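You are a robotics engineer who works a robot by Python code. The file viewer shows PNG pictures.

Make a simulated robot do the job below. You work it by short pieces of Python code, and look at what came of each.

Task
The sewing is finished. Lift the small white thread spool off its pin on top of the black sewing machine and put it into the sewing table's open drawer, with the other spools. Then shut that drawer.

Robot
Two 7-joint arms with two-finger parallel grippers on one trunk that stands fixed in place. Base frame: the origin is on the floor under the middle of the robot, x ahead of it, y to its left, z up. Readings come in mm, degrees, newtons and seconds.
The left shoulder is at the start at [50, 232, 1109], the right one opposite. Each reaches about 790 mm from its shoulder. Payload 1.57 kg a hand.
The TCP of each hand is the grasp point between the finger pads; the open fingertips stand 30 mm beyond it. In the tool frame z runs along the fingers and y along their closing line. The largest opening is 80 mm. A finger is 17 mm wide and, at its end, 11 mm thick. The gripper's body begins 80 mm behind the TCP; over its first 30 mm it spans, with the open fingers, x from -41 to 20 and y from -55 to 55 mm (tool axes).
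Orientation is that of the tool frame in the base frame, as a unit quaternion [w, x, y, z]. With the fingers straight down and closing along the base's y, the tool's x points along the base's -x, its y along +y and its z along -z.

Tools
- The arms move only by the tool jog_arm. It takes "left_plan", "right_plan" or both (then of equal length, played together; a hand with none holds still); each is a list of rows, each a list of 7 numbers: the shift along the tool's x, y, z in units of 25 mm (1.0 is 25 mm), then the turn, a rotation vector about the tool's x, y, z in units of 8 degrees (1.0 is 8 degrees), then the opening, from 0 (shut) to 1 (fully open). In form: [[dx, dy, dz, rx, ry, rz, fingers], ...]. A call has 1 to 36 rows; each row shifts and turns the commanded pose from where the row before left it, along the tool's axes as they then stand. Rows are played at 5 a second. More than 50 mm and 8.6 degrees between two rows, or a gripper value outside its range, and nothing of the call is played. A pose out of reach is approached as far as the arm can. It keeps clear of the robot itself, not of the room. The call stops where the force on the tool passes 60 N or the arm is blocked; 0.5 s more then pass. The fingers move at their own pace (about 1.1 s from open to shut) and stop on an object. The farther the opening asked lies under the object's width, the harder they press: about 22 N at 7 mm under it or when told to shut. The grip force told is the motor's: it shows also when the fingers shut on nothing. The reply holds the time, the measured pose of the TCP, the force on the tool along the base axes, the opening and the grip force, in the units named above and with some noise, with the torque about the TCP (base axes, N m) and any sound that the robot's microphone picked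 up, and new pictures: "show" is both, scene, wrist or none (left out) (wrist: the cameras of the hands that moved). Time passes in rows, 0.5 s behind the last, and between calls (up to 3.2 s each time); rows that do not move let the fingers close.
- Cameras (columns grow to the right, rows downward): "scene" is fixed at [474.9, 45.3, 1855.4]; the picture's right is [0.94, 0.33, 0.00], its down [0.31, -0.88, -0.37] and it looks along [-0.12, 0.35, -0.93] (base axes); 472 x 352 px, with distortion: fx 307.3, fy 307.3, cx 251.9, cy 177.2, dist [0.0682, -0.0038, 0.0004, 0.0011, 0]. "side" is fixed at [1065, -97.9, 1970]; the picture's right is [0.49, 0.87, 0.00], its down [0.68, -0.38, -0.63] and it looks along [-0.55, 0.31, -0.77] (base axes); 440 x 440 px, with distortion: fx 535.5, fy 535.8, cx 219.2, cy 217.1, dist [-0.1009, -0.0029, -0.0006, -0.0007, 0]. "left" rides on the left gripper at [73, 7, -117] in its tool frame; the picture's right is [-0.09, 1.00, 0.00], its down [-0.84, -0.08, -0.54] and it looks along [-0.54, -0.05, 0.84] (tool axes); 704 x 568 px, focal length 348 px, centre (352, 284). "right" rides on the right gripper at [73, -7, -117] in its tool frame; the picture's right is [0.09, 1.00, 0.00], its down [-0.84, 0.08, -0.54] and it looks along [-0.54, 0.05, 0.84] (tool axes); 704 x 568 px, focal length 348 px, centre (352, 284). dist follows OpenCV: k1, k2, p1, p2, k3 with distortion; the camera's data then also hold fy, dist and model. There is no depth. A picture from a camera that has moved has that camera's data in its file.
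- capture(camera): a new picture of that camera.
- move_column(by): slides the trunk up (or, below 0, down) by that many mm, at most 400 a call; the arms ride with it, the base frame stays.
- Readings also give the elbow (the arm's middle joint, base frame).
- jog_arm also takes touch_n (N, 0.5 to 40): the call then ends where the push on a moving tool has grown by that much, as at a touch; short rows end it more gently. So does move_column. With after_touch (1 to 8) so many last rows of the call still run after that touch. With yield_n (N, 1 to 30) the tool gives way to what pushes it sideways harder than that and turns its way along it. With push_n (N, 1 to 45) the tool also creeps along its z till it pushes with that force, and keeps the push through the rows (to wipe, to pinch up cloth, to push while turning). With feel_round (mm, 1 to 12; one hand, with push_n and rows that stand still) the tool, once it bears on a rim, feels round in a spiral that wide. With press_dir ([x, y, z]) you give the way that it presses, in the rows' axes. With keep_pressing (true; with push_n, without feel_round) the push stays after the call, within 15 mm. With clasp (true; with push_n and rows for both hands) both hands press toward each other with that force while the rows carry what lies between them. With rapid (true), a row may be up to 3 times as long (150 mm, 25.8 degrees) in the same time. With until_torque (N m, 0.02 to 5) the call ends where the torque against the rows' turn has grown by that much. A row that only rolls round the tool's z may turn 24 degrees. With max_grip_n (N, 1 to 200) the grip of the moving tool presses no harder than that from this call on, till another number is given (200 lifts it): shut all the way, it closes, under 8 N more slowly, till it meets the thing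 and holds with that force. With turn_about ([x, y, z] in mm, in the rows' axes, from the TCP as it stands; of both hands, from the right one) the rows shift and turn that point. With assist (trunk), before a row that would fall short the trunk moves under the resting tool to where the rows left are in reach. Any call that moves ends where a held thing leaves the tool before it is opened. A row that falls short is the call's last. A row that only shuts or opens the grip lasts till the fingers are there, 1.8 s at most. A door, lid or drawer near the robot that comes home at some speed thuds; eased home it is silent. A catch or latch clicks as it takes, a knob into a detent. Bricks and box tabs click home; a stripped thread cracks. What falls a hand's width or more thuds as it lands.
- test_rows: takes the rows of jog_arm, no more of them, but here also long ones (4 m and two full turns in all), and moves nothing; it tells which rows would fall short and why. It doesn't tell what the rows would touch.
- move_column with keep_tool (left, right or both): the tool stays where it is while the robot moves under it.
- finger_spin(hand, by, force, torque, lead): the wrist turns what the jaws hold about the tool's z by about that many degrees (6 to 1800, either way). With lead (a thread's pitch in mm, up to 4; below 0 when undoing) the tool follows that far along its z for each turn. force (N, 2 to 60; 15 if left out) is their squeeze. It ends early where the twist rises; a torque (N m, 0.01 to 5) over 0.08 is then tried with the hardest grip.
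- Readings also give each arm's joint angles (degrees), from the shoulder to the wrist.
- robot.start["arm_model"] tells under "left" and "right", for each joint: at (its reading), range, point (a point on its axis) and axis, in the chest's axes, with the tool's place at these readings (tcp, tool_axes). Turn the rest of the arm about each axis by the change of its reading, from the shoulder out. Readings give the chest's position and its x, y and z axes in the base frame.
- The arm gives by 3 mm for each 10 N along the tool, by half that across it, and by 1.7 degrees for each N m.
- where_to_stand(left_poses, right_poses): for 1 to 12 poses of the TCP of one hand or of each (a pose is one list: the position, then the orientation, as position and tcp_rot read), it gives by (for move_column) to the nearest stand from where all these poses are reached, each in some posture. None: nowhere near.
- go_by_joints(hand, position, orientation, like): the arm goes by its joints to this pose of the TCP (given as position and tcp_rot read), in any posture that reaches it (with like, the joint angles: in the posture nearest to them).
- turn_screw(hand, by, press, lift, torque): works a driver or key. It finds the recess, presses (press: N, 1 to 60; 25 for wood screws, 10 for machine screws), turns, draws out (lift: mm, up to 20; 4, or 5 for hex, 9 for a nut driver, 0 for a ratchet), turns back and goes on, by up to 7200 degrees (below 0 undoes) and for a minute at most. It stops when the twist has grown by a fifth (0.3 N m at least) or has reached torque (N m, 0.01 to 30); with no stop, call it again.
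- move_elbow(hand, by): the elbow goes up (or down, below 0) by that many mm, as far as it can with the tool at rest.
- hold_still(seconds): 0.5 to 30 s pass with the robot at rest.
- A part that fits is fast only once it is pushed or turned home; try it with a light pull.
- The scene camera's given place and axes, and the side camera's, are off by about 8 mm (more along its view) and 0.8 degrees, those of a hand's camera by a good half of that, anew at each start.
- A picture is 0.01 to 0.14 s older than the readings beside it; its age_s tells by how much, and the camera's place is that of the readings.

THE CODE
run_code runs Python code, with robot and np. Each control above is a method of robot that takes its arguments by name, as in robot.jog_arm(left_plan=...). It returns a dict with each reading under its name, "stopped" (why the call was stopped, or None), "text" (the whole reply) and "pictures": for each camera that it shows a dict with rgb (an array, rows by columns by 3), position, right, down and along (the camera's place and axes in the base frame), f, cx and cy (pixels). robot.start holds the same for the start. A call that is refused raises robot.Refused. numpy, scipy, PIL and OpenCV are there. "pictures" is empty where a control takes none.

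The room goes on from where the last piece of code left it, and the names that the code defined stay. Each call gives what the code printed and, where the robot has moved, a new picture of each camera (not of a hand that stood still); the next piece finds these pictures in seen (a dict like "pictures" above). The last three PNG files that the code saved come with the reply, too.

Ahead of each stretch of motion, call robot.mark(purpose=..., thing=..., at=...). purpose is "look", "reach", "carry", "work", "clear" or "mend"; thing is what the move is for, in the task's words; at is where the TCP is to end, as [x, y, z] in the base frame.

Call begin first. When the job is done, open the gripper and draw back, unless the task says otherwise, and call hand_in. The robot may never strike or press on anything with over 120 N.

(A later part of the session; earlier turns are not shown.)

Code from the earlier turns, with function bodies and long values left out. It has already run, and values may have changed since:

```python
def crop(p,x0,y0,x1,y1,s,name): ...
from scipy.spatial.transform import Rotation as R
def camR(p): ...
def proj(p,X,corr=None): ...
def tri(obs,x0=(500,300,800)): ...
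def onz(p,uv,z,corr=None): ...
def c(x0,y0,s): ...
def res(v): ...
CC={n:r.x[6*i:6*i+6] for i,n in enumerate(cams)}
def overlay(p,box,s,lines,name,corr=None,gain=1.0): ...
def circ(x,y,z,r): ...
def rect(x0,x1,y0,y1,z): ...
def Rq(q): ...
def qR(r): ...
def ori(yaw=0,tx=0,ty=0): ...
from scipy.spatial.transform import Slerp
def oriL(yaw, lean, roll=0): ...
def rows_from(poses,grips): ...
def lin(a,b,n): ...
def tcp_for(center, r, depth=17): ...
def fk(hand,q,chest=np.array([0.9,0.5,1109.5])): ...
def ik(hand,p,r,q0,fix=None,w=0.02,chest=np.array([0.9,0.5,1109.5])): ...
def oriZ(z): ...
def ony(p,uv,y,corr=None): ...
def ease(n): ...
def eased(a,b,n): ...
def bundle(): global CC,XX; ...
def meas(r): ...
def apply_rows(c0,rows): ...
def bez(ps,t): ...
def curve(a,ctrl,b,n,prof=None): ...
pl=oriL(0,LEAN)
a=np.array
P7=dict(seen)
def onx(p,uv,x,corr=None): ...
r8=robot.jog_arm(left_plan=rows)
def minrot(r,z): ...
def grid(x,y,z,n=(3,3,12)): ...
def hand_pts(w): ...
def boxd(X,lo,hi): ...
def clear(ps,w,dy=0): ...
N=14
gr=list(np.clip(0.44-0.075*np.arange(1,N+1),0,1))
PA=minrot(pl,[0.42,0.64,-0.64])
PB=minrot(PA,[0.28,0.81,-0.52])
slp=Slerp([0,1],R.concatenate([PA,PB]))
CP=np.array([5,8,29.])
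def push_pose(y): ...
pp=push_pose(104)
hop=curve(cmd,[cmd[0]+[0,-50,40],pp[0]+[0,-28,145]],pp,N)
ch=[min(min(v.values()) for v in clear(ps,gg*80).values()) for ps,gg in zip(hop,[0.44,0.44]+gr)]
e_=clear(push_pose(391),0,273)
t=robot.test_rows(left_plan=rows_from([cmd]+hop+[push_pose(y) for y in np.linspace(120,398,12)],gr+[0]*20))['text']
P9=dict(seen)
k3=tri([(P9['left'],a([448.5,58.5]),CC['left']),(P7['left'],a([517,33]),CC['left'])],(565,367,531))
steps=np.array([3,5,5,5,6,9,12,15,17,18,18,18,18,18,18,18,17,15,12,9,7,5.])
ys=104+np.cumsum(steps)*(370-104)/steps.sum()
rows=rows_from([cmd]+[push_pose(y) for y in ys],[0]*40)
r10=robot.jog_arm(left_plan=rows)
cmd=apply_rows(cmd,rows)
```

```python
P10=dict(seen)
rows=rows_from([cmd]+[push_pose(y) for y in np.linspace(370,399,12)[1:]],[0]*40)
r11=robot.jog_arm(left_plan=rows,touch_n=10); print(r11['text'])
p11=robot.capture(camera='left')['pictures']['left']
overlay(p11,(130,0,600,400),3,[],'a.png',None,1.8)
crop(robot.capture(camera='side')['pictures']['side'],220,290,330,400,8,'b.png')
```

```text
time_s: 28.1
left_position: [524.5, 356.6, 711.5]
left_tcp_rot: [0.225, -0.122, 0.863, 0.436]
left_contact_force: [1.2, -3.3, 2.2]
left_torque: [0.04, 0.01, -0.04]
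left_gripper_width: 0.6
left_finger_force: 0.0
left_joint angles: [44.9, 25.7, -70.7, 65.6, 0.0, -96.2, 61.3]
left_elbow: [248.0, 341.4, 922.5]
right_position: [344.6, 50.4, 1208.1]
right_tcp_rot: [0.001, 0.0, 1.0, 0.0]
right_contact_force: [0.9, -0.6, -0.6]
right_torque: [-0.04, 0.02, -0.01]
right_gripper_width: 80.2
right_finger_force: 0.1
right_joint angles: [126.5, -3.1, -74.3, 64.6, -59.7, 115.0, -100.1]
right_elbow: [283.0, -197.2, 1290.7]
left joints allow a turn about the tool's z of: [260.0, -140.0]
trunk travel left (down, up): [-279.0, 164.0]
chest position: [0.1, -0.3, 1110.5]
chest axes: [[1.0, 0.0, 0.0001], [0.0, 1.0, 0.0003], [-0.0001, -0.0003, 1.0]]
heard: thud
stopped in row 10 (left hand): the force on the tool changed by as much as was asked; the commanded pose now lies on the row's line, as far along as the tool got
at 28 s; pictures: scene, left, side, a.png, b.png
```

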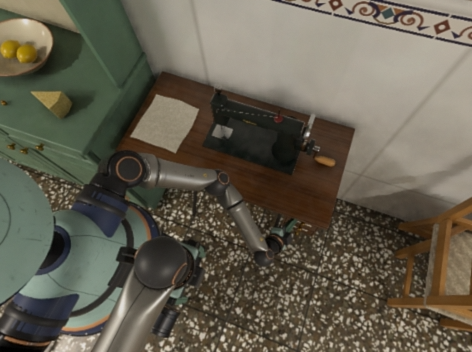

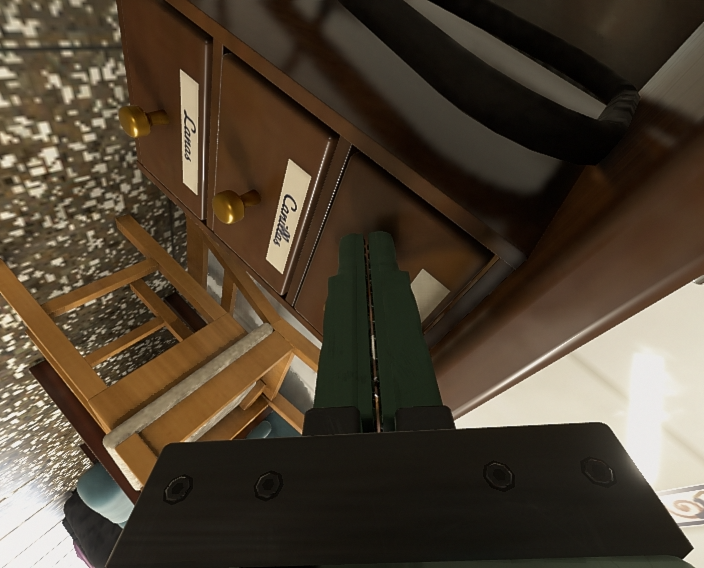

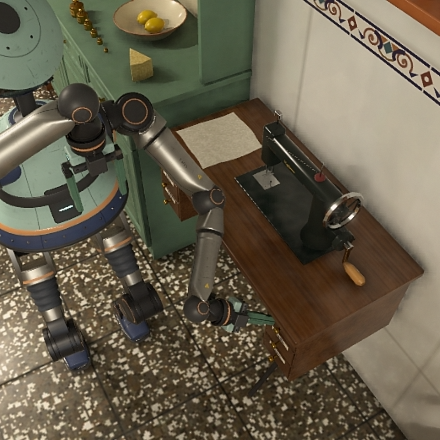

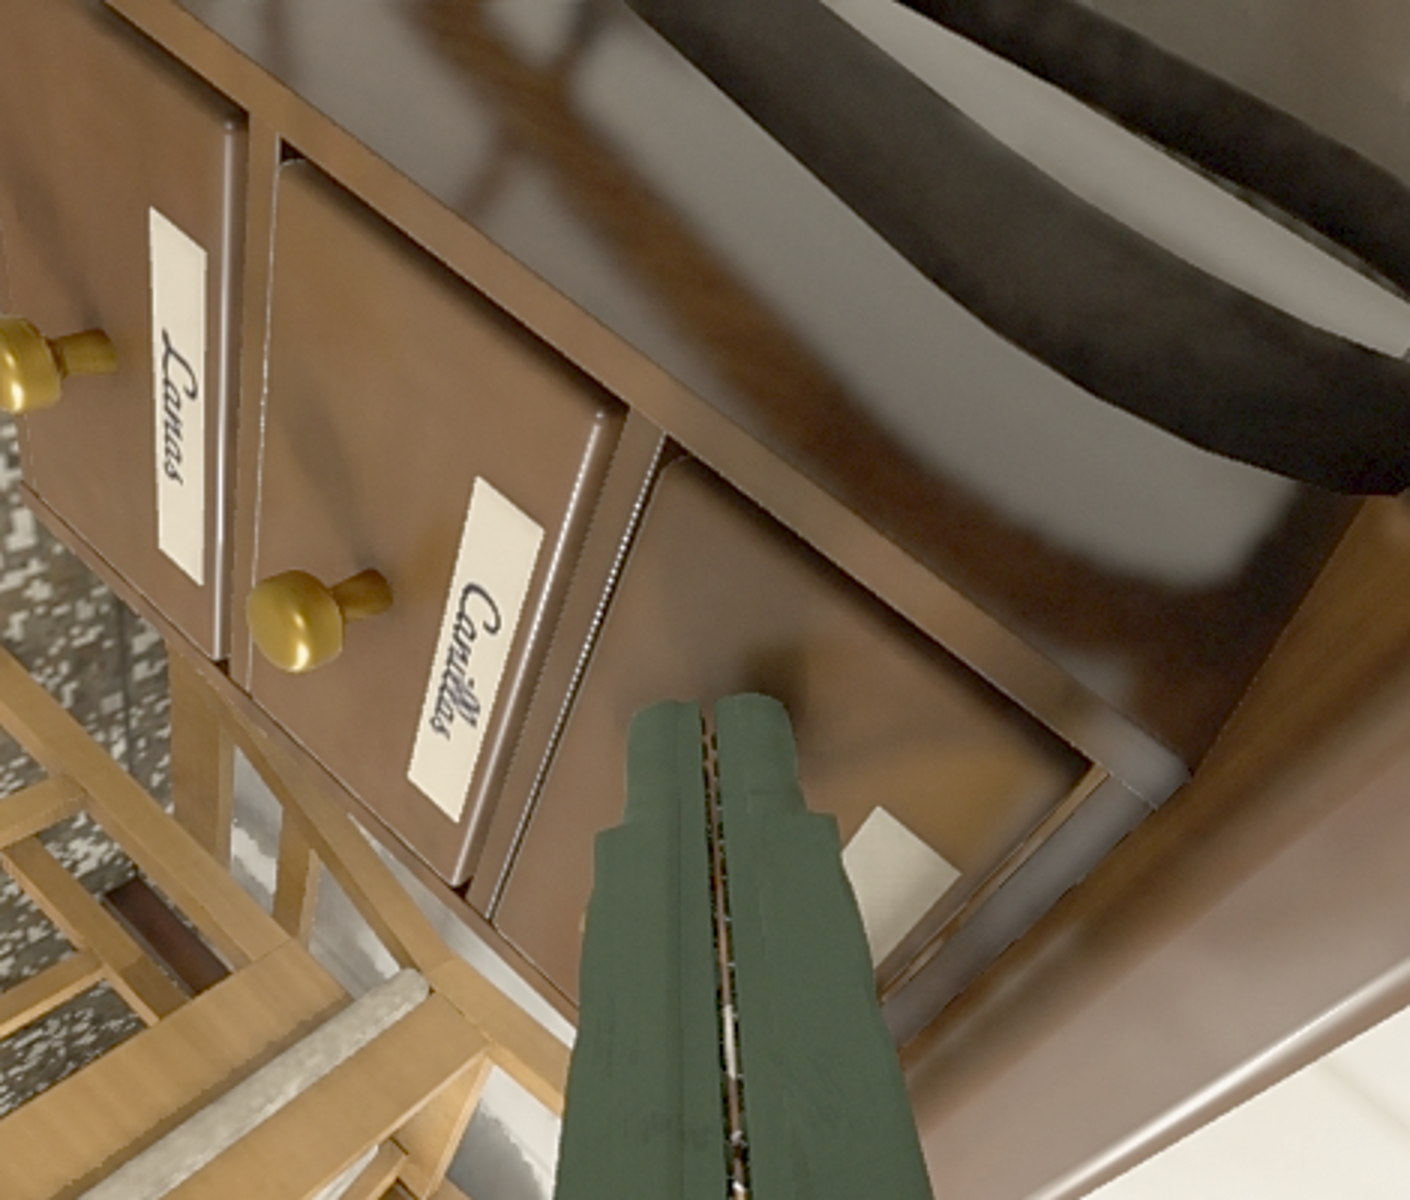

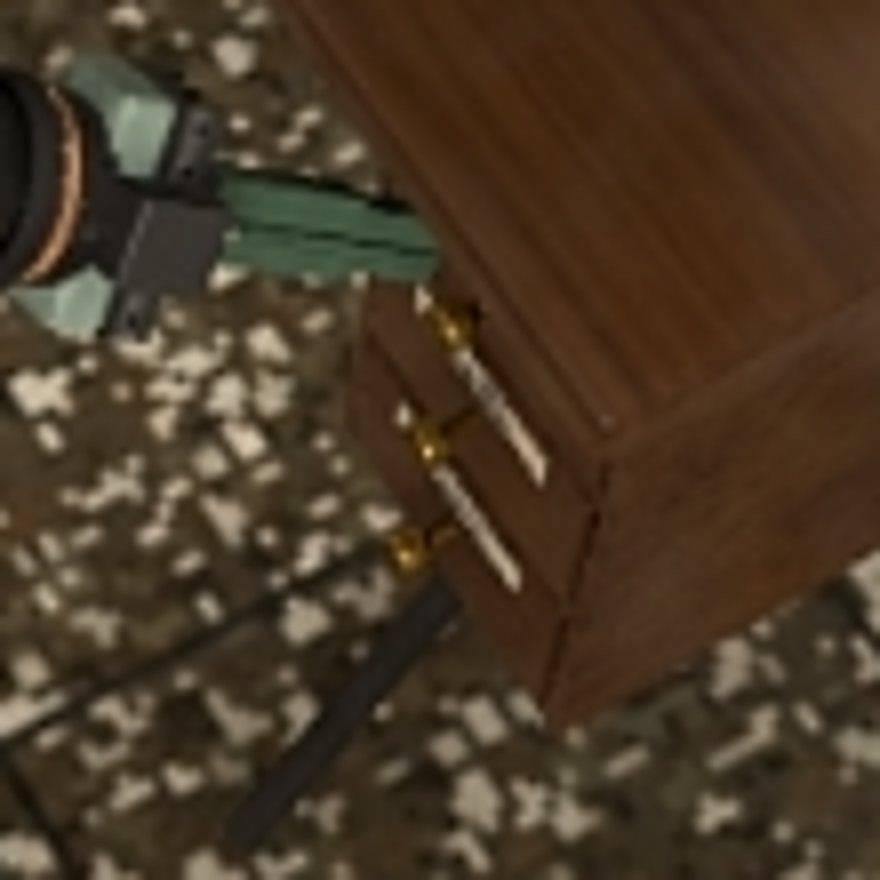

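```python
m=meas(r11)
back=(m[0]+[-35,-110,50],m[1])
robot.mark(purpose='clear',thing="sewing table's drawer",at=[float(v) for v in back[0]])
rows=rows_from([m]+eased(m,back,8),[0,0,0,0.15,0.4,0.65,0.9,1.0])
r12=robot.jog_arm(left_plan=rows); print(r12['text'])
p12=robot.capture(camera='left')['pictures']['left']
overlay(p12,(200,0,620,320),3,[],'a.png',None,1.8)
crop(robot.capture(camera='side')['pictures']['side'],130,80,440,420,3,'b.png')
```

```text
time_s: 30.1
left_position: [489.8, 247.7, 762.8]
left_tcp_rot: [0.225, -0.126, 0.861, 0.437]
left_contact_force: [-1.1, -0.2, -0.8]
left_torque: [0.03, 0.0, -0.02]
left_gripper_width: 79.8
left_finger_force: 0.1
left_joint angles: [35.7, 12.5, -54.7, 77.9, -20.9, -114.7, 49.8]
left_elbow: [228.4, 280.8, 876.8]
right_position: [344.5, 50.6, 1208.1]
right_tcp_rot: [0.001, 0.0, 1.0, 0.0]
right_contact_force: [0.7, -0.3, -0.2]
right_torque: [0.01, -0.02, 0.01]
right_gripper_width: 80.2
right_finger_force: 0.0
right_joint angles: [126.6, -3.2, -74.3, 64.6, -59.7, 115.0, -100.1]
right_elbow: [283.0, -197.2, 1290.7]
left joints allow a turn about the tool's z of: [220.0, -120.0]
trunk travel left (down, up): [-279.0, 164.0]
chest position: [0.1, -0.2, 1110.3]
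chest axes: [[1.0, 0.0, 0.0001], [0.0, 1.0, 0.0001], [-0.0001, -0.0001, 1.0]]
at 30 s; pictures: scene, left, side, a.png, b.png
```

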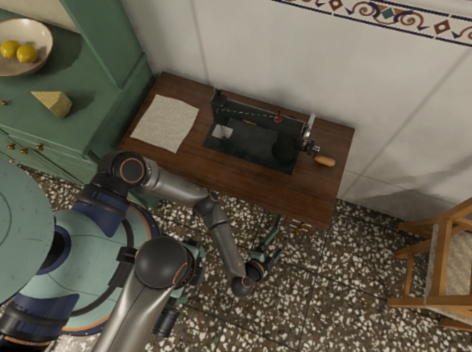

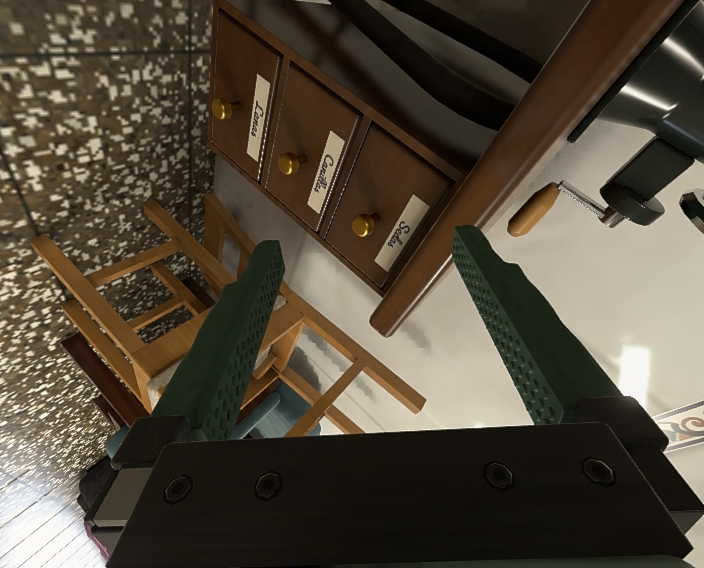

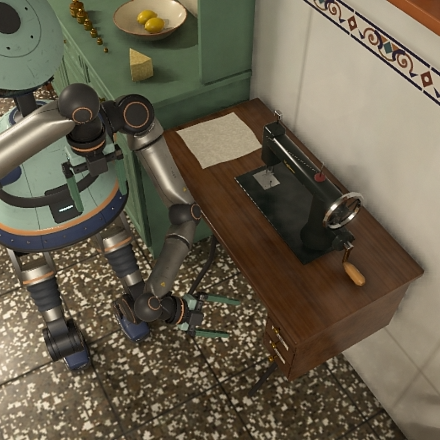

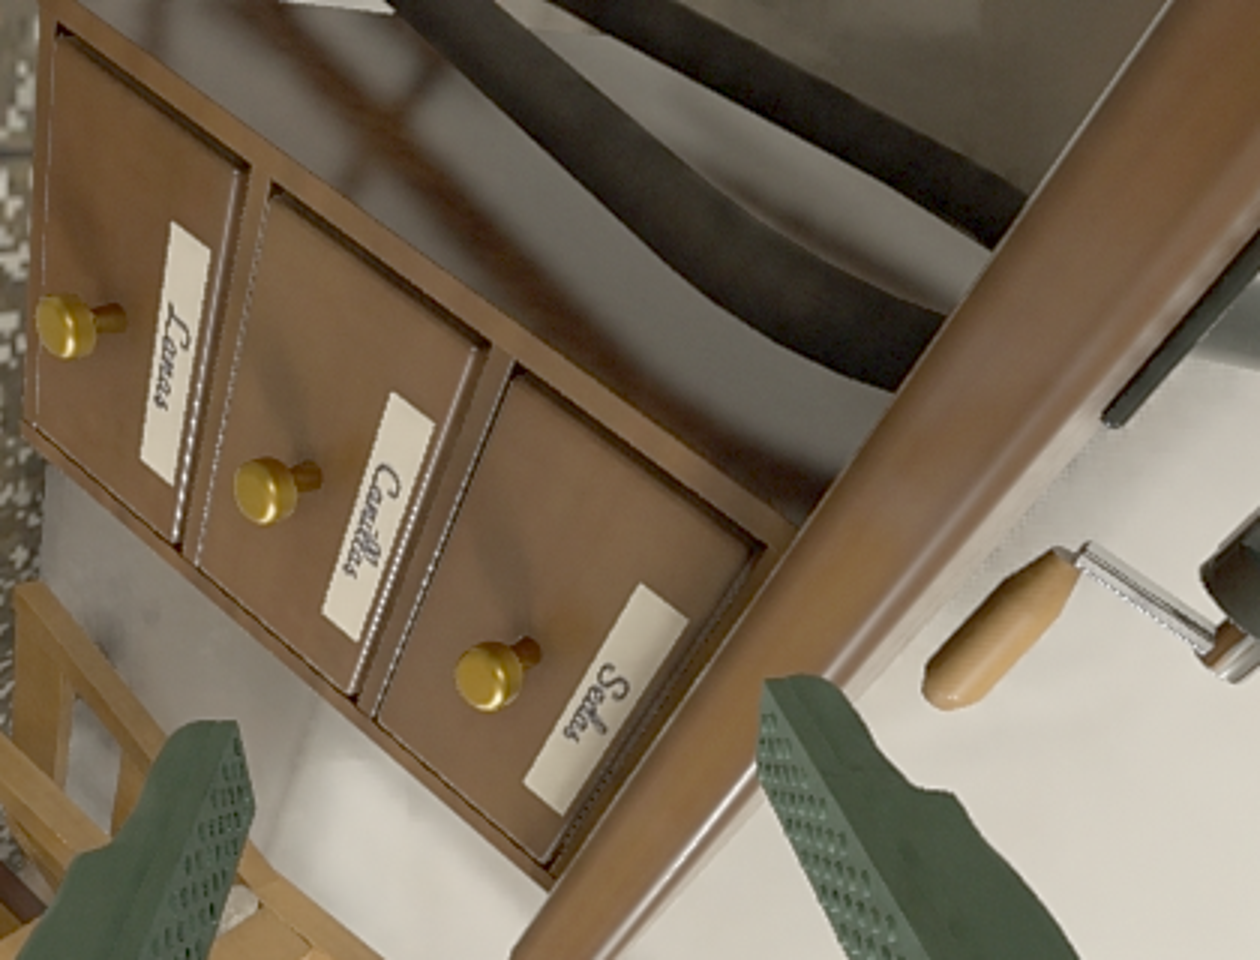

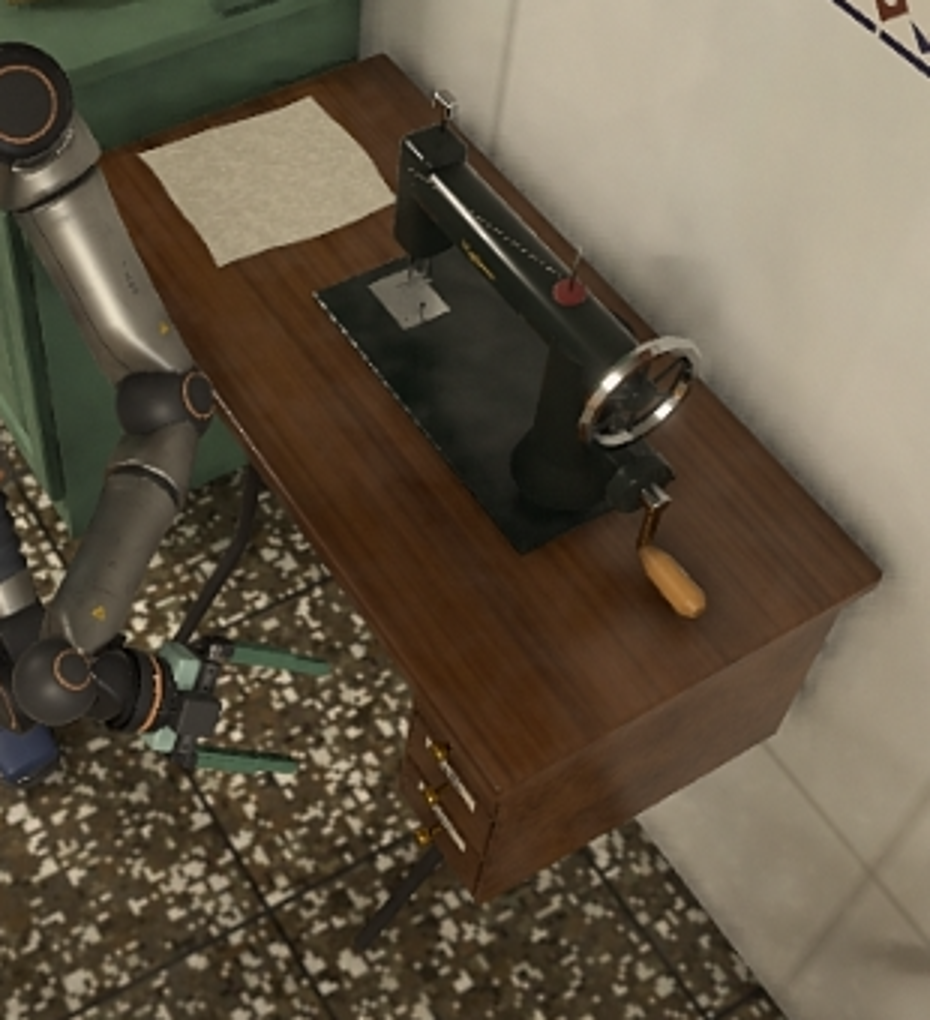

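Request:
hand_in()

```text
Handed in.
```

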